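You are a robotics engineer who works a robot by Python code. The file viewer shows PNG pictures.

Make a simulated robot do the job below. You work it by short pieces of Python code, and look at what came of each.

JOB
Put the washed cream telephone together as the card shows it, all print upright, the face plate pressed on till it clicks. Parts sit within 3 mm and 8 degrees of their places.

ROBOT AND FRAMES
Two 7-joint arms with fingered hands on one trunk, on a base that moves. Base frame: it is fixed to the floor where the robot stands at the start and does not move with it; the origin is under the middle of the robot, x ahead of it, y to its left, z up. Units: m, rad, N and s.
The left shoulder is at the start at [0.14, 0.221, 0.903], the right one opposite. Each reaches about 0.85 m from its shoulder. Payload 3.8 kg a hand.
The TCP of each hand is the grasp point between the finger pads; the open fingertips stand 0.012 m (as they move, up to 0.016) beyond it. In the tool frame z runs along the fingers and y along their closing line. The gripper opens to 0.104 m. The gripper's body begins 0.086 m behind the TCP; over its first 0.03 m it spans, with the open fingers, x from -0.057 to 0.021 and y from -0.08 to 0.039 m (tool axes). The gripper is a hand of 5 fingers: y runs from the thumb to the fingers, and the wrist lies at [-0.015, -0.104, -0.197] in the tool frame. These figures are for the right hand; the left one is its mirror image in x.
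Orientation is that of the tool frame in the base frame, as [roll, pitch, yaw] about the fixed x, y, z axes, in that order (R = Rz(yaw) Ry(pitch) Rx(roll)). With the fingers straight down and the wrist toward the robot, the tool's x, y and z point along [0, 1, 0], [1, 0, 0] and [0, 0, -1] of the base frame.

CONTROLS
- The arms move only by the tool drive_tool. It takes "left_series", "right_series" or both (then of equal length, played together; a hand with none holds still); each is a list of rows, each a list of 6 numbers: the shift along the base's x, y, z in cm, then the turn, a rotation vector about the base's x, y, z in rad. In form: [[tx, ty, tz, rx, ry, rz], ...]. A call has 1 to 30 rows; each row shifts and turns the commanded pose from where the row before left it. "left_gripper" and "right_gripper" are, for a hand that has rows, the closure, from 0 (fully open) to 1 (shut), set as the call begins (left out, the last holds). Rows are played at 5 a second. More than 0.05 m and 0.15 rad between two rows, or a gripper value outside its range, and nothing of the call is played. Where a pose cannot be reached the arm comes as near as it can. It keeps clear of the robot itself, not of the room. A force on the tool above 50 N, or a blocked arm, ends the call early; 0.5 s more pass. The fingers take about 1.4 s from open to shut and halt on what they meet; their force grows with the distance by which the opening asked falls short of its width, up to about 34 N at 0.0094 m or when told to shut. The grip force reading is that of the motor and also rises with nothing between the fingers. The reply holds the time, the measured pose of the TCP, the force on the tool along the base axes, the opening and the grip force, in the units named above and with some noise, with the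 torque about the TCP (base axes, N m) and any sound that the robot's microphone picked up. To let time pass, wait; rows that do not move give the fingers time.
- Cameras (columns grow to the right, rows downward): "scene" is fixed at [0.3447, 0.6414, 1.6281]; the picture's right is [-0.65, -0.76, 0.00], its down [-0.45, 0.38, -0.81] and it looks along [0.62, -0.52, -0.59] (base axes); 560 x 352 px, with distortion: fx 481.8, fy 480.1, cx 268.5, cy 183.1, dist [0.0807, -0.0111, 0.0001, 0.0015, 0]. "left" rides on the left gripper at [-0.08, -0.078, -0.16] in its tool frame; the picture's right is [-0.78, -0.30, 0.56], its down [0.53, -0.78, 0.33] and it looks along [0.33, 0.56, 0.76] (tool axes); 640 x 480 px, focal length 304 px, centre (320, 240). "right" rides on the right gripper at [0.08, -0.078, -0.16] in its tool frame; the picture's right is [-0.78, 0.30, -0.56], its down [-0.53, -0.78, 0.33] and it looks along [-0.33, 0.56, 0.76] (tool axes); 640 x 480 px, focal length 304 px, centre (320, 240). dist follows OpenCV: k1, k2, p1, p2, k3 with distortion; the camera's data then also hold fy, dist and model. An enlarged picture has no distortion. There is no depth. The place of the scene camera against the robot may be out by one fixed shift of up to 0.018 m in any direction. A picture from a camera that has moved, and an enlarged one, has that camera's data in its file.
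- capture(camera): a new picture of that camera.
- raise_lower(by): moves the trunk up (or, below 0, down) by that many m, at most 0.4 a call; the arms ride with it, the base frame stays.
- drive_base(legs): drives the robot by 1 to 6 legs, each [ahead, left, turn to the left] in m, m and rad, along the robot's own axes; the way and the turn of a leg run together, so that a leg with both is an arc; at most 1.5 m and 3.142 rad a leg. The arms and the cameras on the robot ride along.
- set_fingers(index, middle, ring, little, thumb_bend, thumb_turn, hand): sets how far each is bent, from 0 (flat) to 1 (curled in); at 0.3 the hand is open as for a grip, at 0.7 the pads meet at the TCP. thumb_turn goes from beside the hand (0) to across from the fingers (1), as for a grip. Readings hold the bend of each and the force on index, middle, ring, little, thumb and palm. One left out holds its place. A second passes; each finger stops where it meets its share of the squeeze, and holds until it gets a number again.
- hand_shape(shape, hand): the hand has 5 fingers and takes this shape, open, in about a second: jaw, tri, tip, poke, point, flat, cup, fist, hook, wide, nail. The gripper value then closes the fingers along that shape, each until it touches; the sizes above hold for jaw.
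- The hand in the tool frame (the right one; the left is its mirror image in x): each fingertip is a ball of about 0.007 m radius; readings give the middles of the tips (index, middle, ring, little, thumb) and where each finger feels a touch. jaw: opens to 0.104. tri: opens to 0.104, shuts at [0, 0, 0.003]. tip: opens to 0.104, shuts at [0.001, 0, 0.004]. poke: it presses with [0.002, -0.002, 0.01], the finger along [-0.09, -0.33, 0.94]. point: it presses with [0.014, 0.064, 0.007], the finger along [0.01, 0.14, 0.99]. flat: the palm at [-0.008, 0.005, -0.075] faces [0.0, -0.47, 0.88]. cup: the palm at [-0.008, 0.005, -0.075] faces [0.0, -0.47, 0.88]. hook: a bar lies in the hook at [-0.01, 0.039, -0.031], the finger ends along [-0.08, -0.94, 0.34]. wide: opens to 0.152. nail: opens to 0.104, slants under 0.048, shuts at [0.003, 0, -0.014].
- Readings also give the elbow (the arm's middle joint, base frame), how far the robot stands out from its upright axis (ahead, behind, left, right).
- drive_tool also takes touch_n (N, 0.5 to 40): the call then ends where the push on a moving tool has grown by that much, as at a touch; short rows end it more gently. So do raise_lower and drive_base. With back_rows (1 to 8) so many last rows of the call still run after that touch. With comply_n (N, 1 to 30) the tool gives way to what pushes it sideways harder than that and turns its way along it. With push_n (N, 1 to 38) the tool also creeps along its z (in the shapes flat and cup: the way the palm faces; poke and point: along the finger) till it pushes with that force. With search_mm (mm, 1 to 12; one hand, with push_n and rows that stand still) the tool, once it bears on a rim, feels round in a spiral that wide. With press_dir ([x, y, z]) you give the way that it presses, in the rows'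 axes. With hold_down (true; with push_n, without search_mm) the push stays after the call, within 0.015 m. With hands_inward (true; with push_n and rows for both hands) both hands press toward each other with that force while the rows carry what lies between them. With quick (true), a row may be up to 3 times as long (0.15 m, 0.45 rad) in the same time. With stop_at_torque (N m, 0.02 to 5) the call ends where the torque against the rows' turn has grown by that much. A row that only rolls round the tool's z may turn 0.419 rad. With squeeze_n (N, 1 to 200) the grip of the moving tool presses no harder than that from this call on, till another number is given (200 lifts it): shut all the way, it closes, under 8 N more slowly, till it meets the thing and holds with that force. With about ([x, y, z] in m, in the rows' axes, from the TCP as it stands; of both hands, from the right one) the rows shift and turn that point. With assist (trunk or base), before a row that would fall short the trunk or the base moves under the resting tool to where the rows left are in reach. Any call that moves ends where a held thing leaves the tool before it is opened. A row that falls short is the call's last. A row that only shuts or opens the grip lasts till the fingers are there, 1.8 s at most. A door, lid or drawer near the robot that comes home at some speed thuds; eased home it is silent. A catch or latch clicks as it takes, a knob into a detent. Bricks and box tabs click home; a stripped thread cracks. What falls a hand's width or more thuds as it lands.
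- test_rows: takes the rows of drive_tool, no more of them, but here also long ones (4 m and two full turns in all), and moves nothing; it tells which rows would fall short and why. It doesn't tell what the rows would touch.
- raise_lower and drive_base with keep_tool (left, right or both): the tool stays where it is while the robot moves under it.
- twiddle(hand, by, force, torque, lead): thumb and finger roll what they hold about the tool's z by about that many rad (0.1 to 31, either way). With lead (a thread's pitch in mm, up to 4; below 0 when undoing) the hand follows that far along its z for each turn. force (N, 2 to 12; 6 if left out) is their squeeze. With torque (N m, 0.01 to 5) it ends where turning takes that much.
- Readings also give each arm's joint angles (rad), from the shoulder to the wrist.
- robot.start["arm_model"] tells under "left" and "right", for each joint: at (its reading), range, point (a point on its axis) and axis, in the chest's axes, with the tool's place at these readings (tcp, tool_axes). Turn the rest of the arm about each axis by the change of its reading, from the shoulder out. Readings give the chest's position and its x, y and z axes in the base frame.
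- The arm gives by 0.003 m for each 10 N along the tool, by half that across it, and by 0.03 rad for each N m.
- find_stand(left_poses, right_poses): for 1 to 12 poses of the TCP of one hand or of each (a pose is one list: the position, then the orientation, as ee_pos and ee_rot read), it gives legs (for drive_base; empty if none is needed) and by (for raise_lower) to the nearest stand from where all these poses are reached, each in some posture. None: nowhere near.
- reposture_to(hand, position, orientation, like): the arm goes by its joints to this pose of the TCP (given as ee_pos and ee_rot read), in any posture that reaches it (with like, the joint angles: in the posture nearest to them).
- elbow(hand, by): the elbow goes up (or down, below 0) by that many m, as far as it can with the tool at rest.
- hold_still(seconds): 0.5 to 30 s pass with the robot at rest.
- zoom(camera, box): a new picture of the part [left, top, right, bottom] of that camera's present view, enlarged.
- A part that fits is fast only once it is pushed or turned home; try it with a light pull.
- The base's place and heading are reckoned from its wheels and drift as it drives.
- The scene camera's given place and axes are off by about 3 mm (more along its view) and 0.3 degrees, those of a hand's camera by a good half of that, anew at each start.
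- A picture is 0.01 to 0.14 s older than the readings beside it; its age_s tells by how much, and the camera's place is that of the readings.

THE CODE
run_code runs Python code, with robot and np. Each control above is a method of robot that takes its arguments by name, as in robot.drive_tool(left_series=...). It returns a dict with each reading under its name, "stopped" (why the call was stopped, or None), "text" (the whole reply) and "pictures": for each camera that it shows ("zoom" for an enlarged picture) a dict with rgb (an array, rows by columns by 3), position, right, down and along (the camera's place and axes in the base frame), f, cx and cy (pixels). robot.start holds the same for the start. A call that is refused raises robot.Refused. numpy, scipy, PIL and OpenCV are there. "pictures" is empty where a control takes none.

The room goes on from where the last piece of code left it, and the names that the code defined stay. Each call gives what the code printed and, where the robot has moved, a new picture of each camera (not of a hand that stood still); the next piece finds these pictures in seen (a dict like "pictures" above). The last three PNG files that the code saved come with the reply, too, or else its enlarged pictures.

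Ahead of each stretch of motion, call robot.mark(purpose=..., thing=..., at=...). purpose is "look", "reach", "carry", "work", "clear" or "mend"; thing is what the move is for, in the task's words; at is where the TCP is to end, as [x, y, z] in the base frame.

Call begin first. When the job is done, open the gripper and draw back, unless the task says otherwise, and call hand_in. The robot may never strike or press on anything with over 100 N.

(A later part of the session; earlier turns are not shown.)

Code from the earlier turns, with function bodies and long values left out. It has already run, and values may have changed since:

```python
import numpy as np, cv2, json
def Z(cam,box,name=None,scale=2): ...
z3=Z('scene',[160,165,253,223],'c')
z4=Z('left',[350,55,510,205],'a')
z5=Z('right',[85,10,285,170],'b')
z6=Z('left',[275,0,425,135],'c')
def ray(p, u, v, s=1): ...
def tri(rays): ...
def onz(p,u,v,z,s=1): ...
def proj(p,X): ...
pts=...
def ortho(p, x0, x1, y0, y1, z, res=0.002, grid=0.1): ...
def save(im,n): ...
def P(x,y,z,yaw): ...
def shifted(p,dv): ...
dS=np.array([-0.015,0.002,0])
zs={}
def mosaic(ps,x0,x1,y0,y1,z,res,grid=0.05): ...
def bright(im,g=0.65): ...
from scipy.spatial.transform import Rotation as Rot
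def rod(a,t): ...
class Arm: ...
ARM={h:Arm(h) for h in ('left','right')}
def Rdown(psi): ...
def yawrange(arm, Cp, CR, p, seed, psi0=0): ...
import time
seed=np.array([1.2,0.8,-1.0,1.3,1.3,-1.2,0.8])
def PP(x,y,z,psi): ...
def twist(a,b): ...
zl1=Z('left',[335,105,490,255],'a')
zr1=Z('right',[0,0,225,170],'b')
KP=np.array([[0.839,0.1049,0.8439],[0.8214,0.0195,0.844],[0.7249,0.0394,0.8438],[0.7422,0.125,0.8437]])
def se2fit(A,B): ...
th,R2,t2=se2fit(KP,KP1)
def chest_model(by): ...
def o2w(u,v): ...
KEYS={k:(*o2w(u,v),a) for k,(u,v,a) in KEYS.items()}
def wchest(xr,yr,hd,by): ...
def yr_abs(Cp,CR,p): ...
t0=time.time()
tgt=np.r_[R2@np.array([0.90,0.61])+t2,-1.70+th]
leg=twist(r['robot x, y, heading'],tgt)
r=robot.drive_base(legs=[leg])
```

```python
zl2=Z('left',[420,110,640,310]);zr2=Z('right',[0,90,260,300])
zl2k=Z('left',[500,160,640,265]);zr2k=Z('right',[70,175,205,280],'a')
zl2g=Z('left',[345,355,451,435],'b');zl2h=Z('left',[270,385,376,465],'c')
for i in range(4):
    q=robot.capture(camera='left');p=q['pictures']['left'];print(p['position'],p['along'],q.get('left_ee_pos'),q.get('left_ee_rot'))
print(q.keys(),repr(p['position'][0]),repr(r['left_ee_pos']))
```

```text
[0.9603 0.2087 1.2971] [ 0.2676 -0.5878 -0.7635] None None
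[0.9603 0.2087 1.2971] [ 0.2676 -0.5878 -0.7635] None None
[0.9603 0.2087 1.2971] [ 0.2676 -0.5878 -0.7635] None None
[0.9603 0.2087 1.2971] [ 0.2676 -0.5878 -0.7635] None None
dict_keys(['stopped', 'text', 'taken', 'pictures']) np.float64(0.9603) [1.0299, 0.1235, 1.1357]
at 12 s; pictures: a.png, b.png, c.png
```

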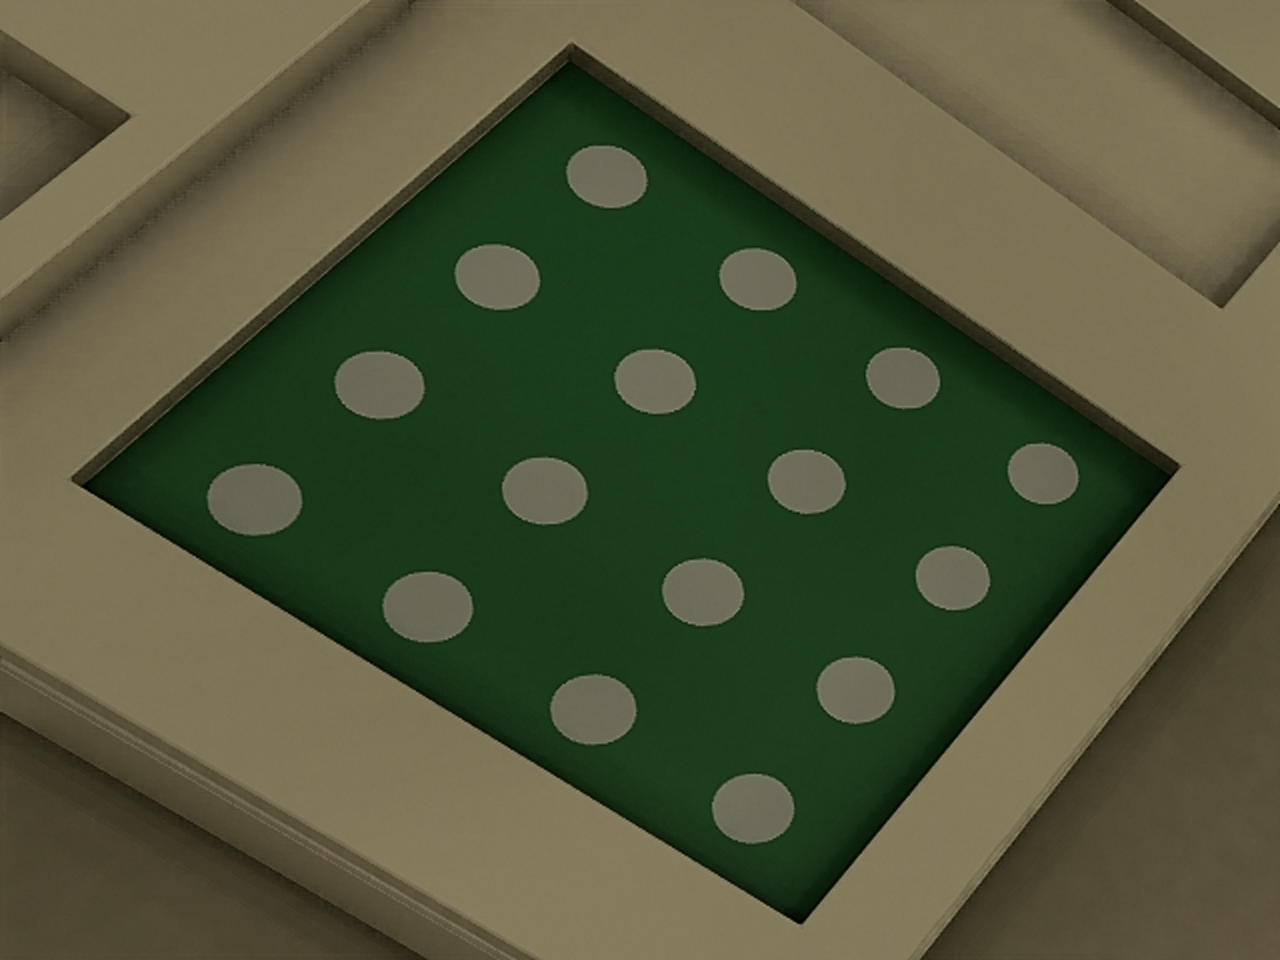

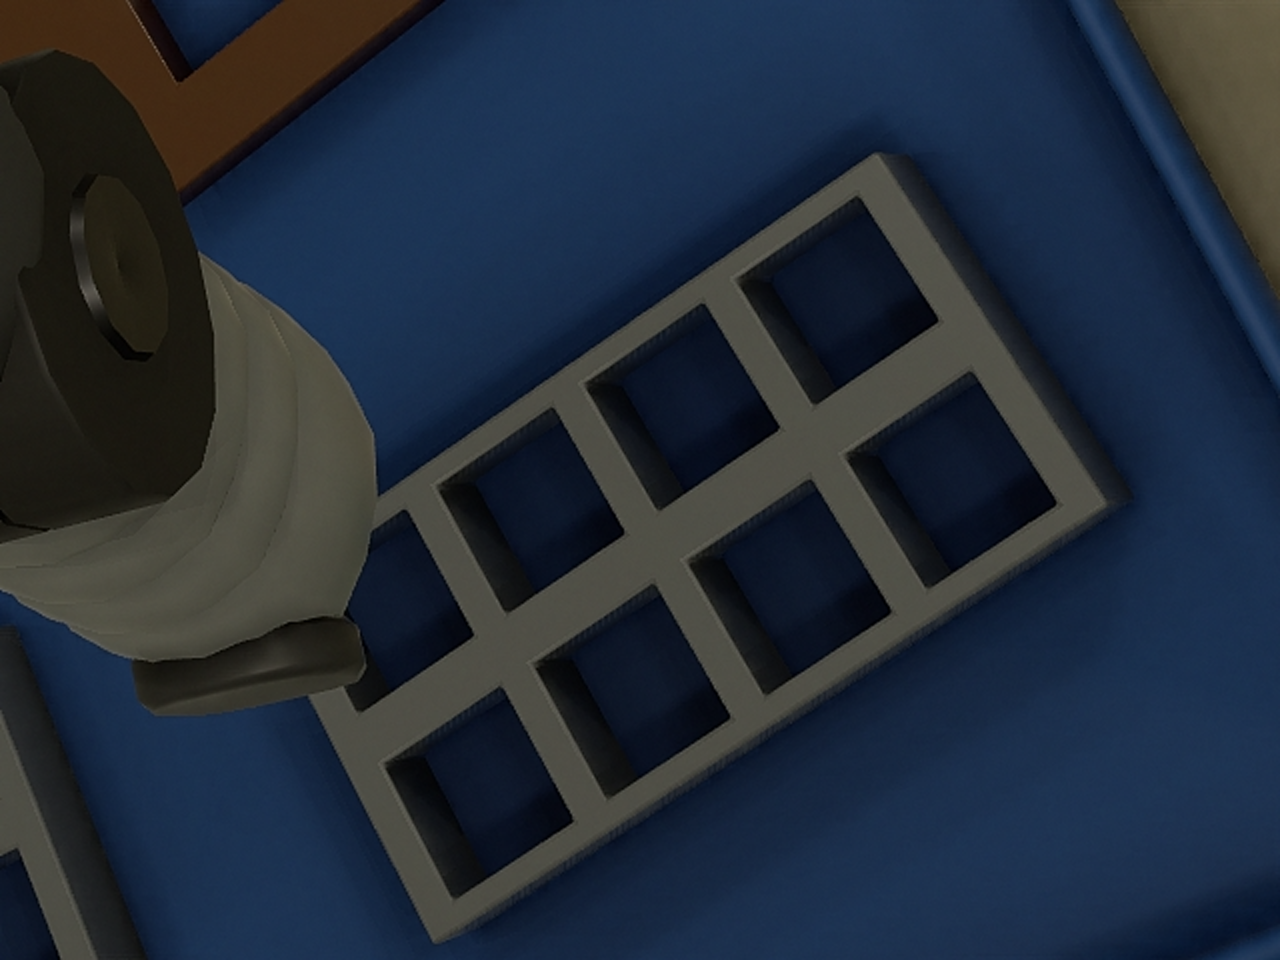

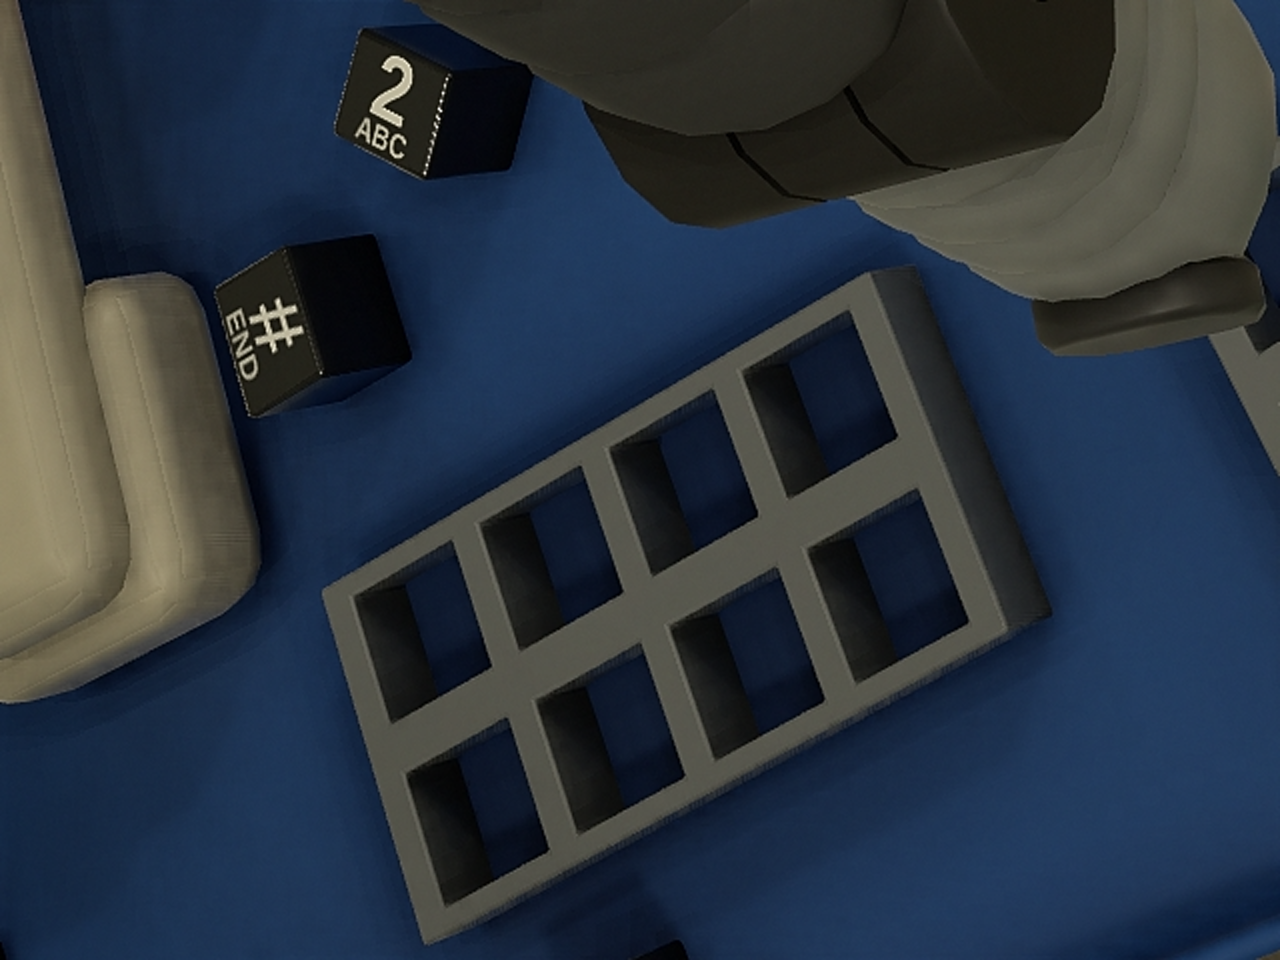

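```python
lib=r'''
import numpy as np, cv2
from scipy.spatial.transform import Rotation as Rot
from scipy.optimize import least_squares
from scipy.ndimage import map_coordinates
def camR(p):
    M=np.stack([p['right'],p['down'],p['along']],1).astype(float)
    U,_,Vt=np.linalg.svd(M);return U@Vt
def corr(p,c):
    "camera with mount correction c=(3 shift, 3 rot) in the camera's own axes"
    R=camR(p);q=dict(p);q['position']=np.array(p['position'])+R@c[:3];R=R@Rot.from_rotvec(c[3:]).as_matrix()
    q['right'],q['down'],q['along']=R.T;return q
def pj(p,X):
    "pixel index coordinates"
    X=np.atleast_2d(X)-p['position'];z=X@p['along']
    return np.stack([p['cx']-0.5+p['f']*(X@p['right'])/z,p['cy']-0.5+p['f']*(X@p['down'])/z],1)
def rayp(p,u,v,s=1):
    x=((u+0.5)/s-p['cx'])/p['f'];y=((v+0.5)/s-p['cy'])/p['f']
    d=p['along']+x*p['right']+y*p['down'];return np.array(p['position'],float),d/np.linalg.norm(d)
def atz(p,u,v,z,s=1):
    o,d=rayp(p,u,v,s);return o+d*(z-o[2])/d[2]
def rect(cu,cv,w,h,z):
    c=np.array([[cu-w/2,cv-h/2,z],[cu+w/2,cv-h/2,z],[cu+w/2,cv+h/2,z],[cu-w/2,cv+h/2,z]])
    return np.stack([c,np.roll(c,-1,0)],1)
def frame(x,y,z,a):
    "a: heading of the thing's up (v); u is to its right"
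    return np.array([[np.sin(a),np.cos(a),0],[-np.cos(a),np.sin(a),0],[0,0,1]]),np.array([x,y,z])
def put(S,F): return S@F[0].T+F[1]
def prep(p):
    if '_g' not in p:
        p['_g']=cv2.GaussianBlur((255*(p['rgb']/255.)**0.6).astype(np.float32),(0,0),0.8)
    return p['_g']
def findedges(p,g,S,k,step=6,thr=2.5,trim=0.08,mask=None):
    A=pj(p,S[:,0]);B=pj(p,S[:,1]);H,W=g.shape[:2];out=[]
    o=np.arange(-k-1,k+1.01,0.5)
    for i in range(len(S)):
        d=B[i]-A[i];Ln=np.linalg.norm(d)
        if Ln<4 or Ln>5000 or ((S[i]-p['position'])@p['along']).min()<0.01:continue
        d/=Ln;n=np.array([-d[1],d[0]]);m=max(3,min(int(Ln/step),40))
        c=A[i]+np.outer(np.linspace(trim,1-trim,m)*Ln,d)
        ok=(c[:,0]>k+3)&(c[:,0]<W-k-4)&(c[:,1]>k+3)&(c[:,1]<H-k-4)
        if mask is not None:
            ok[ok]&=mask[c[ok,1].astype(int),c[ok,0].astype(int)]
        c=c[ok]
        if not len(c):continue
        pr=0
        for t in (-2,0,2):
            Q=c[:,None]+t*d+o[None,:,None]*n
            pr=pr+cv2.remap(g,Q[...,0].astype(np.float32),Q[...,1].astype(np.float32),cv2.INTER_LINEAR)/3
        G=np.linalg.norm(pr[:,2:]-pr[:,:-2],axis=2);oo=o[1:-1]
        j=(G*(1-0.35*(oo/(k+1))**2)).argmax(1)
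        for a in range(len(c)):
            b=j[a]
            if b==0 or b==len(oo)-1 or G[a,b]<thr:continue
            y0,y1,y2=G[a,b-1:b+2];den=y0-2*y1+y2
            dl=np.clip(0.5*(y0-y2)/den,-1,1) if den<0 else 0
            out.append((i,*(c[a]+(oo[b]+0.5*dl)*n)))
    return np.array(out).reshape(-1,3)
def edgeres(p,S,E):
    if not len(E):return np.zeros(0)
    A=pj(p,S[:,0]);B=pj(p,S[:,1]);i=E[:,0].astype(int);d=B-A;d/=np.linalg.norm(d,axis=1)[:,None]+1e-9
    q=E[:,1:]-A[i];return d[i,0]*q[:,1]-d[i,1]*q[:,0]
def fit(P,free,views,ks=(8,4,2.5),prior=None,extra=None,verbose=True,thr=2.5,fs=0.6):
    """P: dict of numbers; views: list of (picture, fn(P)->(camera, segments)[, mask]); prior: name->(mean,sd)"""
    P=dict(P);prior=prior or {}
    for k in ks:
        Es=[]
        for v in views:
            cam,S=v[1](P);Es.append(findedges(cam,prep(v[0]),S,k,thr=thr,mask=v[2] if len(v)>2 else None))
        def res(x):
            Q=dict(P);Q.update(zip(free,x*1e-3));o=[]
            for v,E in zip(views,Es):
                cam,S=v[1](Q);e=edgeres(cam,S,E);f_=fs*max(1,k/3)
                o.append(np.sign(e)*f_*np.sqrt(np.log1p((e/f_)**2))*0.6)
            o.append(np.array([(Q[n]-m)/sd for n,(m,sd) in prior.items()]))
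            if extra:o.append(extra(Q))
            return np.concatenate(o)
        s=least_squares(res,np.array([P[n] for n in free])*1e3,method='lm',max_nfev=30*len(free));P.update(zip(free,s.x*1e-3))
    info=[]
    for v,E in zip(views,Es):
        cam,S=v[1](P);e=edgeres(cam,S,E);info.append((len(e),round(float(np.median(np.abs(e))),2) if len(e) else None))
    try: sd=np.sqrt(np.diag(np.linalg.inv(s.jac.T@s.jac)))
    except Exception: sd=np.zeros(len(free))
    P['_sd']=dict(zip(free,sd));P['_info']=info
    if verbose:print(info)
    return P
def draw(p,cam,S,s=2,col=(255,255,0),im=None,g=0.7):
    if im is None: im=cv2.resize((255*(p['rgb']/255.)**g).astype(np.uint8),None,fx=s,fy=s,interpolation=cv2.INTER_CUBIC)
    A=(pj(cam,S[:,0])+0.5)*s-0.5;B=(pj(cam,S[:,1])+0.5)*s-0.5
    for a,b in zip(A,B):
        if np.abs(np.r_[a,b]).max()<2e4: cv2.line(im,tuple((a*16).astype(int).tolist()),tuple((b*16).astype(int).tolist()),col,1,cv2.LINE_AA,4)
    return im
'''
open('vlib.py','w').write(lib);exec(lib)
def dots(p):
    g=p['rgb'].astype(float);green=((g[...,1]>1.35*g[...,0])&(g[...,1]>1.3*g[...,2])).astype(np.uint8)
    green=cv2.morphologyEx(green,cv2.MORPH_OPEN,np.ones((3,3)))
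    cs,hi=cv2.findContours(green,cv2.RETR_CCOMP,cv2.CHAIN_APPROX_NONE);out=[]
    for c_,h_ in zip(cs,hi[0]):
        if h_[3]>=0 and 60<cv2.contourArea(c_)<9000:
            m=np.zeros(green.shape,np.uint8);cv2.drawContours(m,[c_],-1,1,-1)
            md=cv2.dilate(m,np.ones((5,5)))>0;R_=g[...,0];bg=np.median(R_[md&(m==0)]);fg=np.median(R_[m>0])
            w=np.clip((R_-bg)/(fg-bg),0,1);w=np.clip((w-0.2)/0.6,0,1)*md;yy,xx=np.nonzero(w);ww=w[yy,xx]
            out.append([(xx*ww).sum()/ww.sum(),(yy*ww).sum()/ww.sum()])
    return np.array(out)
for n,p in dict(z4=z4,z5=z5,zl1=zl1,zr1=zr1,zl2k=zl2k,zr2k=zr2k,p2=zs['p2']).items():
    D=dots(p);X=np.array([atz(p,*d,0.836) for d in D]);print(n,len(D),X.mean(0))
# phone frame coordinates from the start views
F0=frame(*KP.mean(0),np.radians(-101.5))
more={'cr_BR':((218,551),(524,93)),'cr_TR':((864,180),(1058,641)),'c1_BL':((200,418),(686,71)),'c1_TL':((338,334),(817,207)),'c1_TR':((376,441),(702,252)),'c1_BR':((232,523),(562,108)),'c2_BL':((600,173),(1030,430)),'c2_TL':((768,70),(1145,552)),'c2_TR':((827,178),(1057,614)),'c2_BR':((652,280),(931,486))}
for k,v in {**pts,**more}.items():
    X,e=tri([rayp(z4,*v[0],2),rayp(z5,*v[1],2)]);print(k,((X-F0[1])@F0[0]*1000).round(1))
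```

```text
z4 16 [0.7847 0.0721 0.836 ]
z5 16 [0.7831 0.0731 0.836 ]
zl1 16 [0.8058 0.0824 0.836 ]
zr1 16 [0.8048 0.0819 0.836 ]
zl2k 16 [0.8104 0.0765 0.836 ]
zr2k 16 [0.8083 0.0789 0.836 ]
p2 16 [0.7986 0.0693 0.836 ]
kp_BL [-49.7 -43.4  -0.4]
kp_TL [-49.5  43.8  -0.4]
kp_TR [49.1 43.6 -0.6]
kp_BR [ 49.3 -43.8  -0.5]
d_BL [-40.2  69.4  -1.3]
d_TL [-39.1 106.1  -0.1]
d_TR [ 38.5 105.8  -1.2]
d_BR [38.5 69.6 -1.4]
top_BR [ 63.  -63.9   0.1]
top_TR [ 63.4 138.    0.2]
cr_BL [-127.5  -59.8   12.1]
cr_TL [-128.7  134.3   10.8]
bot_TR [ 61.7 138.8 -29.2]
cr_BR [-65.8 -59.9  11.8]
cr_TR [-65.9 134.2  11. ]
c1_BL [-122.4  -53.8   10.5]
c1_TL [-122.8   -5.1   10.2]
c1_TR [-73.4  -5.1  10.8]
c1_BR [-72.6 -53.2  11.9]
c2_BL [-123.    79.1   10.2]
c2_TL [-121.4  127.7   11.4]
c2_TR [-75.1 127.4   9.5]
c2_BR [-73.4  79.1  10.9]
at 12 s; pictures: none, as the robot has not moved
```

```python
def phone_segs(P):
    S=[rect(0,0,P['ww'],P['wh'],0),rect(0,P['dv'],P['dw'],P['dh'],0),
       rect(P['cu'],P['cv'],P['cw'],P['ch'],P['cz']),rect(P['cu'],P['cv']-P['cs'],P['kw'],P['kh'],P['cz']),rect(P['cu'],P['cv']+P['cs'],P['kw'],P['kh'],P['cz'])]
    return np.concatenate(S)
def phone_dots(P): return np.array([[(i-1.5)*P['pu'],(1.5-j)*P['pv'],-P['wd']] for j in range(4) for i in range(4)])
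def cvec(P,n): return np.array([P[n+str(i)] for i in range(6)])
def PF(P,s): return frame(P['x%d'%s],P['y%d'%s],P['z'],P['a%d'%s])
P=dict(ww=0.0988,wh=0.0873,wd=0.006,dv=0.0877,dw=0.078,dh=0.0365,cu=-0.097,cv=0.037,cw=0.062,ch=0.194,cz=0.011,cs=0.0663,kw=0.049,kh=0.0485,pu=0.024,pv=0.0215,z=0.843,
 x0=0.7825,y0=0.0722,a0=np.radians(-101.5),x1=0.8055,y1=0.081,a1=np.radians(-100.1),x2=0.809,y2=0.078,a2=np.radians(-100.1))
for n in 'LRS':
    for i in range(6):P[n+str(i)]=0.0
P['S0'],P['S1'],P['S2']=camR(zs['p2']).T@dS
VW=[(z4,'L',0),(z5,'R',0),(zl1,'L',1),(zr1,'R',1),(zl2,'L',2),(zr2,'R',2),(zl2k,'L',2),(zr2k,'R',2),(zs['p1'],'S',0),(zs['p2'],'S',0),(zs['p3'],'S',0)]
def match_dots(p,cam,X):
    D=dots(p)
    if len(D)!=16:return None
    U=pj(cam,X);off=D.mean(0)-U.mean(0)
    j=np.linalg.norm((U+off)[:,None]-D[None],axis=2).argmin(1)
    return D[j] if len(set(j))==16 else None
DO=[(p,n,s,match_dots(p,corr(p,cvec(P,n)),put(phone_dots(P),PF(P,s)))) for p,n,s in VW];DO=[d for d in DO if d[3] is not None];print(len(DO))
def dres(Q): return np.concatenate([((pj(corr(p,cvec(Q,n)),put(phone_dots(Q),PF(Q,s)))-D)/0.3).ravel() for p,n,s,D in DO])
prior={}
for n in 'LR':
    for i in range(6):prior[n+str(i)]=(0,0.0015 if i<3 else 0.0025)
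for i in range(6):prior['S'+str(i)]=(0,0.012 if i<3 else 0.005)
fr=['x0','y0','a0','x1','y1','a1','x2','y2','a2','z','pu','pv']+list(prior)
P=fit(P,fr,[],ks=(1,),prior=prior,extra=dres)
views=[(p,(lambda Q,p=p,n=n,s=s:(corr(p,cvec(Q,n)),put(phone_segs(Q),PF(Q,s))))) for p,n,s in VW]
fr=[k for k in P if k[0]!='_']
P=fit(P,fr,views,ks=(5,3,2),prior=prior,extra=dres)
print({k:(round(P[k]*1000,2),round(P['_sd'][k],2)) for k in fr});print(np.std(dres(P))*0.3)
save(draw(zl2,*views[4][1](P)),'a');save(draw(zr2,*views[5][1](P)),'b')
```

```text
9
[]
[(153, 0.88), (170, 1.23), (193, 0.83), (263, 0.47), (226, 1.02), (249, 0.51), (147, 0.69), (106, 0.39), (236, 0.35), (124, 0.33), (125, 0.67)]
{'ww': (np.float64(98.59), np.float64(0.0)), 'wh': (np.float64(89.85), np.float64(0.0)), 'wd': (np.float64(5.91), np.float64(0.0)), 'dv': (np.float64(790962.01), np.float64(0.0)), 'dw': (np.float64(101500937.14), np.float64(0.0)), 'dh': (np.float64(-1581712.48), np.float64(0.0)), 'cu': (np.float64(-96.95), np.float64(0.0)), 'cv': (np.float64(36.31), np.float64(0.0)), 'cw': (np.float64(61.22), np.float64(0.0)), 'ch': (np.float64(188.51), np.float64(0.0)), 'cz': (np.float64(11.79), np.float64(0.0)), 'cs': (np.float64(66.63), np.float64(0.0)), 'kw': (np.float64(48.5), np.float64(0.0)), 'kh': (np.float64(50.76), np.float64(0.0)), 'pu': (np.float64(25.52), np.float64(0.0)), 'pv': (np.float64(23.4), np.float64(0.0)), 'z': (np.float64(803.83), np.float64(0.0)), 'x0': (np.float64(814.64), np.float64(0.0)), 'y0': (np.float64(80.59), np.float64(0.0)), 'a0': (np.float64(-1771.14), np.float64(0.0)), 'x1': (np.float64(816.18), np.float64(0.0)), 'y1': (np.float64(59.41), np.float64(0.0)), 'a1': (np.float64(-1756.23), np.float64(0.0)), 'x2': (np.float64(806.15), np.float64(0.0)), 'y2': (np.float64(66.75),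 np.float64(0.0)), 'a2': (np.float64(-1754.16), np.float64(0.0)), 'L0': (np.float64(-3.23), np.float64(0.0)), 'L1': (np.float64(-1.27), np.float64(0.0)), 'L2': (np.float64(-3.46), np.float64(0.0)), 'L3': (np.float64(-11.14), np.float64(0.0)), 'L4': (np.float64(-9.05), np.float64(0.0)), 'L5': (np.float64(7.13), np.float64(0.0)), 'R0': (np.float64(-0.27), np.float64(0.0)), 'R1': (np.float64(1.61), np.float64(0.0)), 'R2': (np.float64(1.6), np.float64(0.0)), 'R3': (np.float64(-5.45), np.float64(0.0)), 'R4': (np.float64(6.23), np.float64(0.0)), 'R5': (np.float64(-3.38), np.float64(0.0)), 'S0': (np.float64(-27.36), np.float64(0.0)), 'S1': (np.float64(15.84), np.float64(0.0)), 'S2': (np.float64(-37.31), np.float64(0.0)), 'S3': (np.float64(1.1), np.float64(0.0)), 'S4': (np.float64(-0.3), np.float64(0.0)), 'S5': (np.float64(-0.32), np.float64(0.0))}
0.6155384181515388
at 12 s; pictures: a.png, b.png
```

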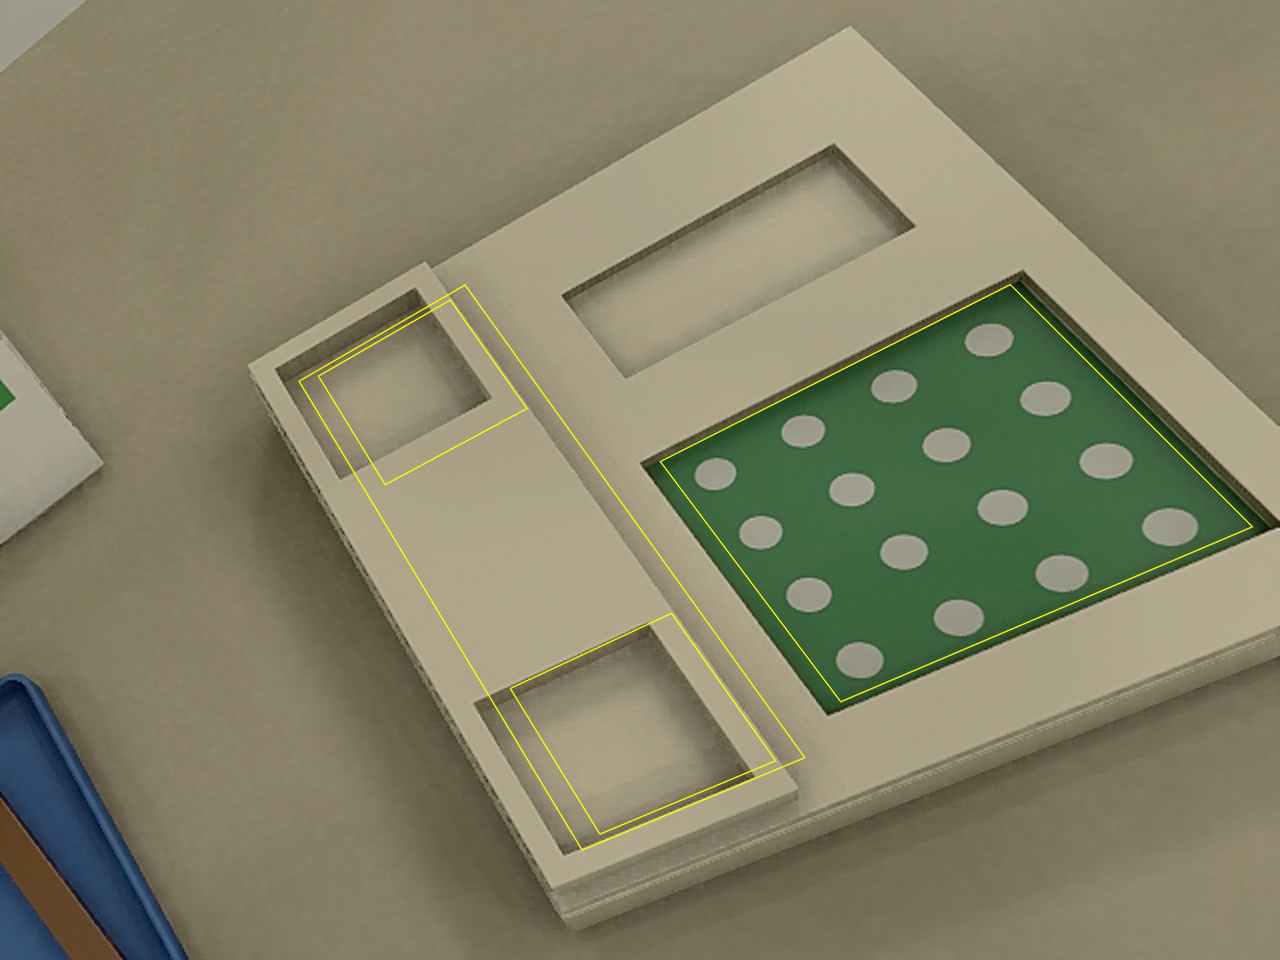

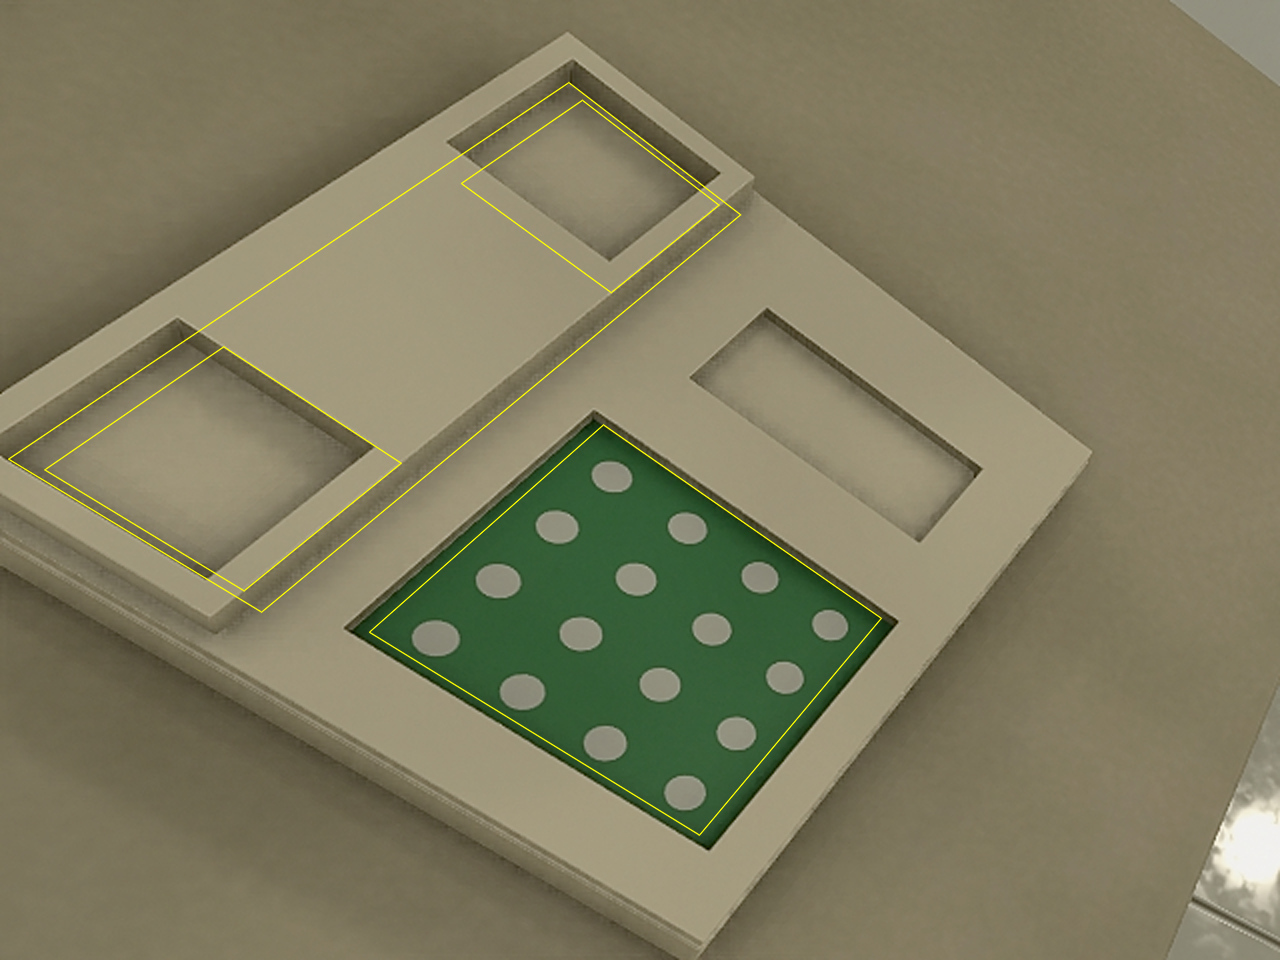

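```python
def phone_dots(P): return np.array([[(i-1.5)*P['pu'],v,-P['wd']] for v in (P['v2'],P['v1'],-P['v1'],-P['v2']) for i in range(4)])
P=dict(ww=0.0988,wh=0.0873,wd=0.006,dv=0.0877,dw=0.078,dh=0.0365,cu=-0.097,cv=0.037,cw=0.062,ch=0.194,cz=0.011,cs=0.0663,kw=0.049,kh=0.0485,pu=0.024,v1=0.011,v2=0.0328,z=0.843,
 x0=0.7825,y0=0.0722,a0=np.radians(-101.5),x1=0.8055,y1=0.081,a1=np.radians(-100.1),x2=0.809,y2=0.078,a2=np.radians(-100.1))
prior={}
for n in 'LR':
    for i in range(6):
        prior[n+str(i)]=(0,0.0015 if i<3 else 0.0025)
        for s in range(3): prior['n%s%d_%d'%(n,s,i)]=(0,0.0004 if i<3 else 0.002)
for i in range(6):prior['S'+str(i)]=(0,0.012 if i<3 else 0.005)
for k in prior:P[k]=0.0
P['S0'],P['S1'],P['S2']=camR(zs['p2']).T@dS
def cv_(Q,n,s): return cvec(Q,n)+(cvec(Q,'n%s%d_'%(n,s)) if n!='S' else 0)
def dres(Q): return np.concatenate([((pj(corr(p,cv_(Q,n,s)),put(phone_dots(Q),PF(Q,s)))-D)/0.3).ravel() for p,n,s,D in DO])
fr=['x0','y0','a0','x1','y1','a1','x2','y2','a2','z','pu','v1','v2']+list(prior)
P=fit(P,fr,[],ks=(1,),prior=prior,extra=dres)
print({k:(round(float(P[k])*1000,2),round(float(P['_sd'][k]),2)) for k in fr if k[0]!='n'});print(dres(P).reshape(len(DO),-1).std(1)*0.3)
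```

```text
[]
{'x0': (789.98, 4.07), 'y0': (73.05, 1.66), 'a0': (-1771.08, 2.17), 'x1': (805.86, 1.8), 'y1': (77.42, 3.18), 'a1': (-1755.18, 2.34), 'x2': (807.88, 1.4), 'y2': (75.0, 1.97), 'a2': (-1755.34, 2.2), 'z': (836.67, 4.51), 'pu': (23.87, 0.23), 'v1': (11.0, 0.11), 'v2': (32.82, 0.32), 'L0': (-0.6, 1.32), 'L1': (0.13, 1.19), 'L2': (-0.92, 1.11), 'L3': (0.04, 1.62), 'L4': (-0.07, 1.58), 'L5': (-1.69, 1.69), 'R0': (-0.12, 1.26), 'R1': (-0.04, 1.27), 'R2': (0.99, 1.17), 'R3': (-0.06, 1.58), 'R4': (2.3, 1.57), 'R5': (1.53, 1.66), 'S0': (5.29, 5.09), 'S1': (12.17, 2.34), 'S2': (3.23, 5.68), 'S3': (0.98, 1.75), 'S4': (-1.4, 2.36), 'S5': (0.5, 1.8)}
[0.0792 0.0659 0.0794 0.0844 0.0727 0.0786 0.1351 0.1342 0.0794]
at 12 s; pictures: none, as the robot has not moved
```

```python
views=[(p,(lambda Q,p=p,n=n,s=s:(corr(p,cv_(Q,n,s)),put(phone_segs(Q),PF(Q,s))))) for p,n,s in VW]
dims=['ww','wh','wd','dv','dw','dh','cu','cv','cw','ch','cz','cs','kw','kh']
P.update(ww=0.100,wh=0.0885,dv=0.0888,dw=0.079,dh=0.037,cu=-0.098,cv=0.0375,cw=0.0625,ch=0.196,cs=0.067,kw=0.0495,kh=0.049,cz=0.012)
pr2=dict(prior);pr2.update({k:(P[k],0.003) for k in dims});pr2['pu']=(0.024,0.00001)
P=fit(P,fr+dims,views,ks=(4,2.5,2),prior=pr2,extra=dres)
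def show(P,ks): print({k:(round(float(P[k])*1000,2),round(float(P['_sd'].get(k,0)),2)) for k in ks if k[0]!='n'})
show(P,fr+dims)
save(draw(zl2,*views[4][1](P)),'a');save(draw(zr2,*views[5][1](P)),'b')
```

```text
[(361, 0.12), (376, 0.1), (389, 0.06), (460, 0.07), (430, 0.1), (419, 0.06), (251, 0.11), (255, 0.07), (362, 0.08), (285, 0.12), (233, 0.11)]
{'x0': (792.15, 1.18), 'y0': (73.33, 1.42), 'a0': (-1770.84, 2.11), 'x1': (806.37, 1.33), 'y1': (75.68, 1.2), 'a1': (-1755.22, 2.23), 'x2': (807.67, 1.21), 'y2': (73.84, 1.2), 'a2': (-1755.8, 2.17), 'z': (833.91, 1.12), 'pu': (24.0, 0.01), 'v1': (11.05, 0.02), 'v2': (33.0, 0.03), 'L0': (-0.89, 1.11), 'L1': (0.32, 1.11), 'L2': (-0.89, 1.09), 'L3': (0.4, 1.48), 'L4': (-0.49, 1.37), 'L5': (-1.75, 1.6), 'R0': (0.14, 1.11), 'R1': (0.16, 1.11), 'R2': (1.23, 1.09), 'R3': (-0.01, 1.44), 'R4': (2.61, 1.31), 'R5': (1.6, 1.59), 'S0': (3.08, 1.97), 'S1': (12.55, 1.66), 'S2': (0.35, 1.47), 'S3': (1.43, 0.98), 'S4': (-1.59, 1.9), 'S5': (0.16, 1.38), 'ww': (101.91, 0.08), 'wh': (89.41, 0.08), 'wd': (5.5, 0.05), 'dv': (89.74, 0.08), 'dw': (81.03, 0.15), 'dh': (37.15, 0.09), 'cu': (-99.79, 0.07), 'cv': (37.91, 0.06), 'cw': (63.79, 0.09), 'ch': (199.39, 0.18), 'cz': (11.94, 0.09), 'cs': (67.84, 0.07), 'kw': (49.86, 0.09), 'kh': (49.91, 0.09)}
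at 12 s; pictures: a.png, b.png
```

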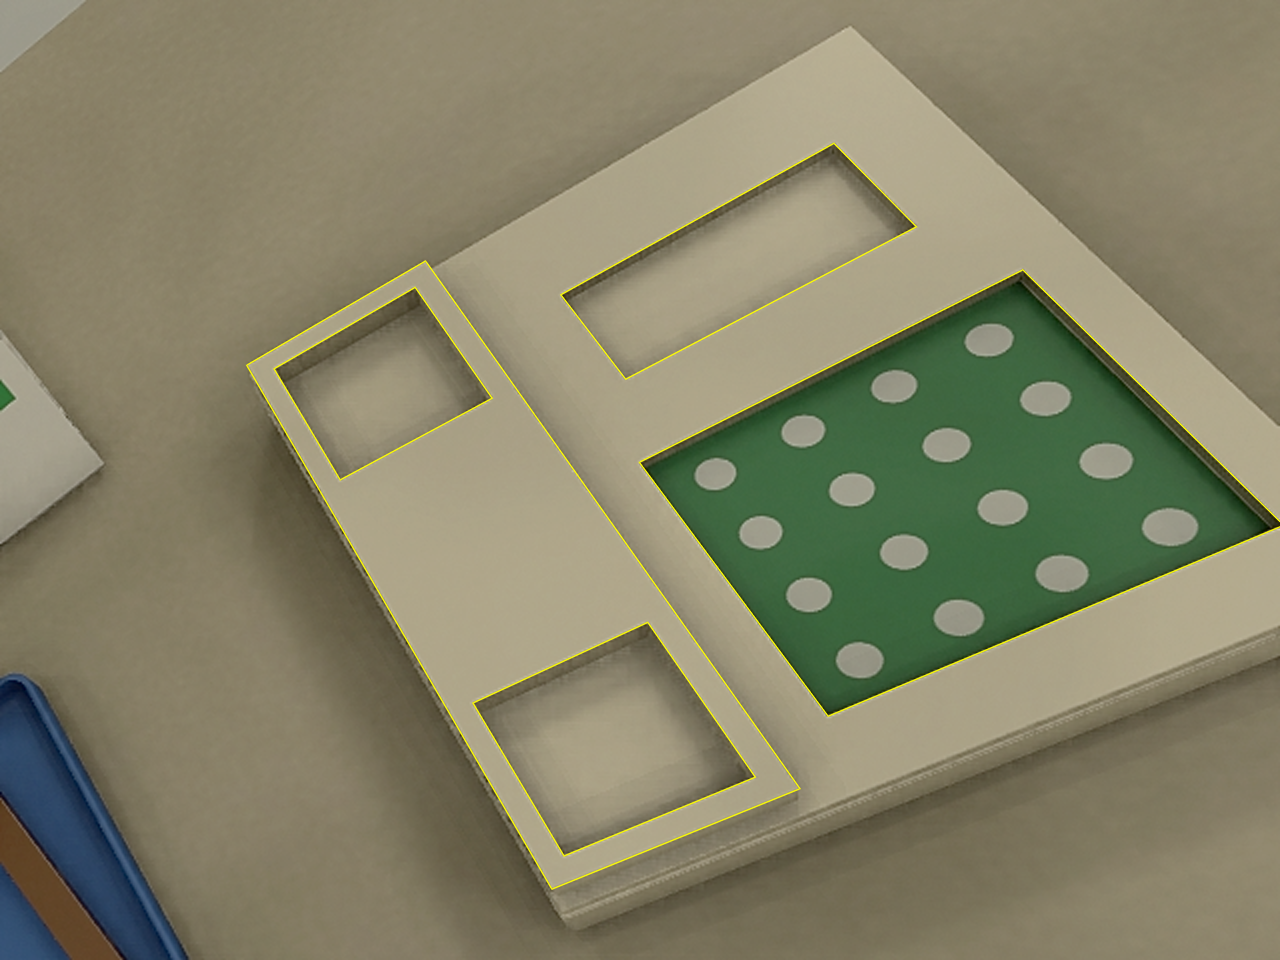

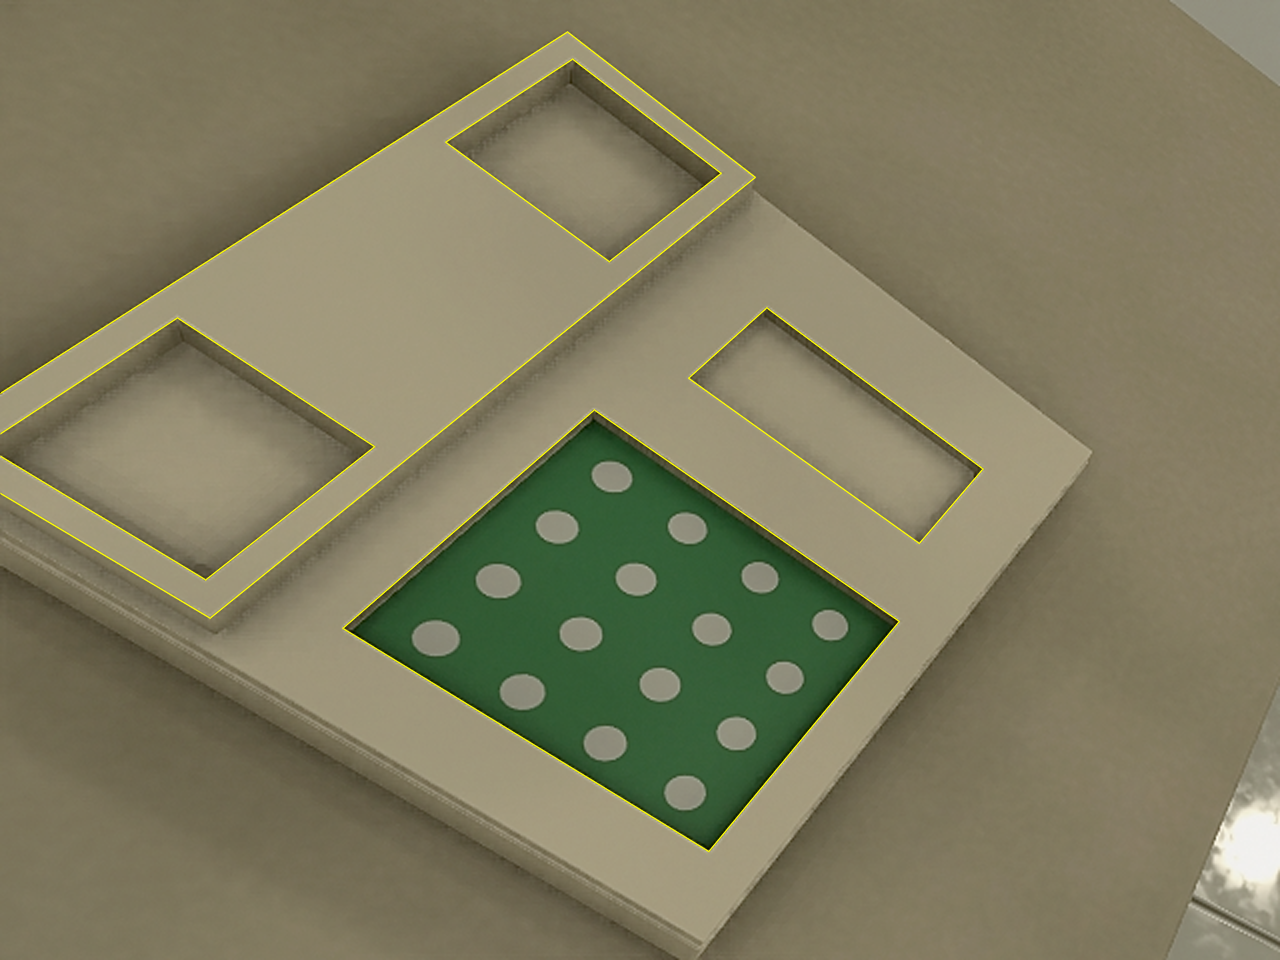

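```python
PH=dict(P)
def to2(cam,s):
    Fa=PF(PH,s);Fb=PF(PH,2);R=Fb[0]@Fa[0].T;t=Fb[1]-R@Fa[1];q=dict(cam)
    q['position']=R@cam['position']+t
    for k in ('right','down','along'):q[k]=R@cam[k]
    return q
def SC(p): return to2(corr(p,cvec(PH,'S')),0)
cl6=to2(corr(z6,cv_(PH,'L',0)),0);cg=corr(zl2g,cv_(PH,'L',2));ch=corr(zl2h,cv_(PH,'L',2))
def T(*a): 
    X,e=tri(list(a));print(X,np.array(e));return X
k3=SC(z3)
g1=[T(rayp(k3,371,553,2),rayp(ch,1005,630,2)),T(rayp(k3,539,479,2),rayp(ch,872,273,2)),T(rayp(k3,305,267,2),rayp(ch,322,592,2)),T(rayp(k3,142,339,2),rayp(ch,425,944,2))]
print('bottom');T(rayp(k3,378,596,2),rayp(ch,1052,615,2));T(rayp(k3,540,520,2),rayp(ch,917,266,2))
print('#');T(rayp(k3,445,210,2),rayp(ch,275,325,2))
def box_edges(cam,F,w,h,z0,z1,top=True):
    "visible edges of a box in frame F"
    c=np.array([[-w/2,-h/2],[w/2,-h/2],[w/2,h/2],[-w/2,h/2]]);o=(cam['position']-F[1])@F[0]
    vis=[o[1]<-h/2,o[0]>w/2,o[1]>h/2,o[0]<-w/2];S=[]
    for i in range(4):
        j=(i+1)%4
        if top:S.append([[*c[i],z1],[*c[j],z1]])
        if vis[i]:S.append([[*c[i],z0],[*c[j],z0]])
        if vis[i]!=vis[i-1]:S.append([[*c[i],z0],[*c[i],z1]])
    return put(np.array(S),F)
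def grid_segs(Q,cam,n):
    F=frame(Q[n+'x'],Q[n+'y'],Q['gz'],Q[n+'a'])
    S=[rect((i-1.5)*Q['gpu'],j*Q['gpv']/2,Q['cw'],Q['ch'],0) for i in range(4) for j in (-1,1)]
    return np.concatenate([box_edges(cam,F,Q['gw'],Q['gh'],-Q['gt'],0),put(np.concatenate(S),F)])
g1=np.array(g1);zt=g1[:,2].mean()
g2=np.array([atz(cg,*uv,zt,2) for uv in ((1107,503),(878,153),(435,943))]);print(g2)
G=dict(Ax=(g2[1,0]+g2[2,0])/2,Ay=(g2[1,1]+g2[2,1])/2,Aa=np.arctan2(*(g2[2]-g2[0])[1::-1])-np.pi/2,Bx=g1[:,0].mean(),By=g1[:,1].mean(),Ba=np.arctan2(*(g1[3]-g1[0])[1::-1])-np.pi/2,gz=zt,gw=0.1,gh=0.0435,gt=0.012,cw=0.019,ch=0.016,gpu=0.024,gpv=0.022)
gv=[(zl2g,lambda Q:(cg,grid_segs(Q,cg,'A'))),(zl2h,lambda Q:(ch,grid_segs(Q,ch,'B')))]
fg=['Ax','Ay','Aa','Bx','By','Ba','gz','gw','gh','gt','cw','ch','gpv']
G=fit(G,fg,gv,ks=(8,5,3,2),prior={k:(G[k],0.01) for k in fg});show(G,fg)
save(draw(zl2g,*gv[0][1](G)),'a');save(draw(zl2h,*gv[1][1](G)),'b')
```

```text
[1.2309 0.1715 0.8186] [0.1 0.1]
[1.2293 0.1289 0.8186] [0. 0.]
[1.3302 0.127  0.8186] [0.2 0.2]
[1.3319 0.1697 0.8173] [0.1 0.1]
bottom
[1.2301 0.1717 0.8071] [0.2 0.2]
[1.2291 0.1294 0.8072] [0.3 0.3]
#
[1.3171 0.096  0.8281] [0.3 0.3]
[[1.0864 0.179  0.8183]
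 [1.0886 0.1361 0.8183]
 [1.1867 0.1843 0.8183]]
[(590, 0.08), (550, 0.07)]
{'Ax': (1138.21, 0.17), 'Ay': (159.97, 0.05), 'Aa': (-1518.38, 0.77), 'Bx': (1281.31, 0.3), 'By': (148.98, 0.06), 'Ba': (-1589.72, 0.86), 'gz': (817.05, 0.46), 'gw': (100.94, 0.13), 'gh': (43.56, 0.07), 'gt': (12.23, 0.18), 'cw': (19.0, 0.05), 'ch': (16.01, 0.04), 'gpv': (22.02, 0.05)}
at 12 s; pictures: a.png, b.png
```

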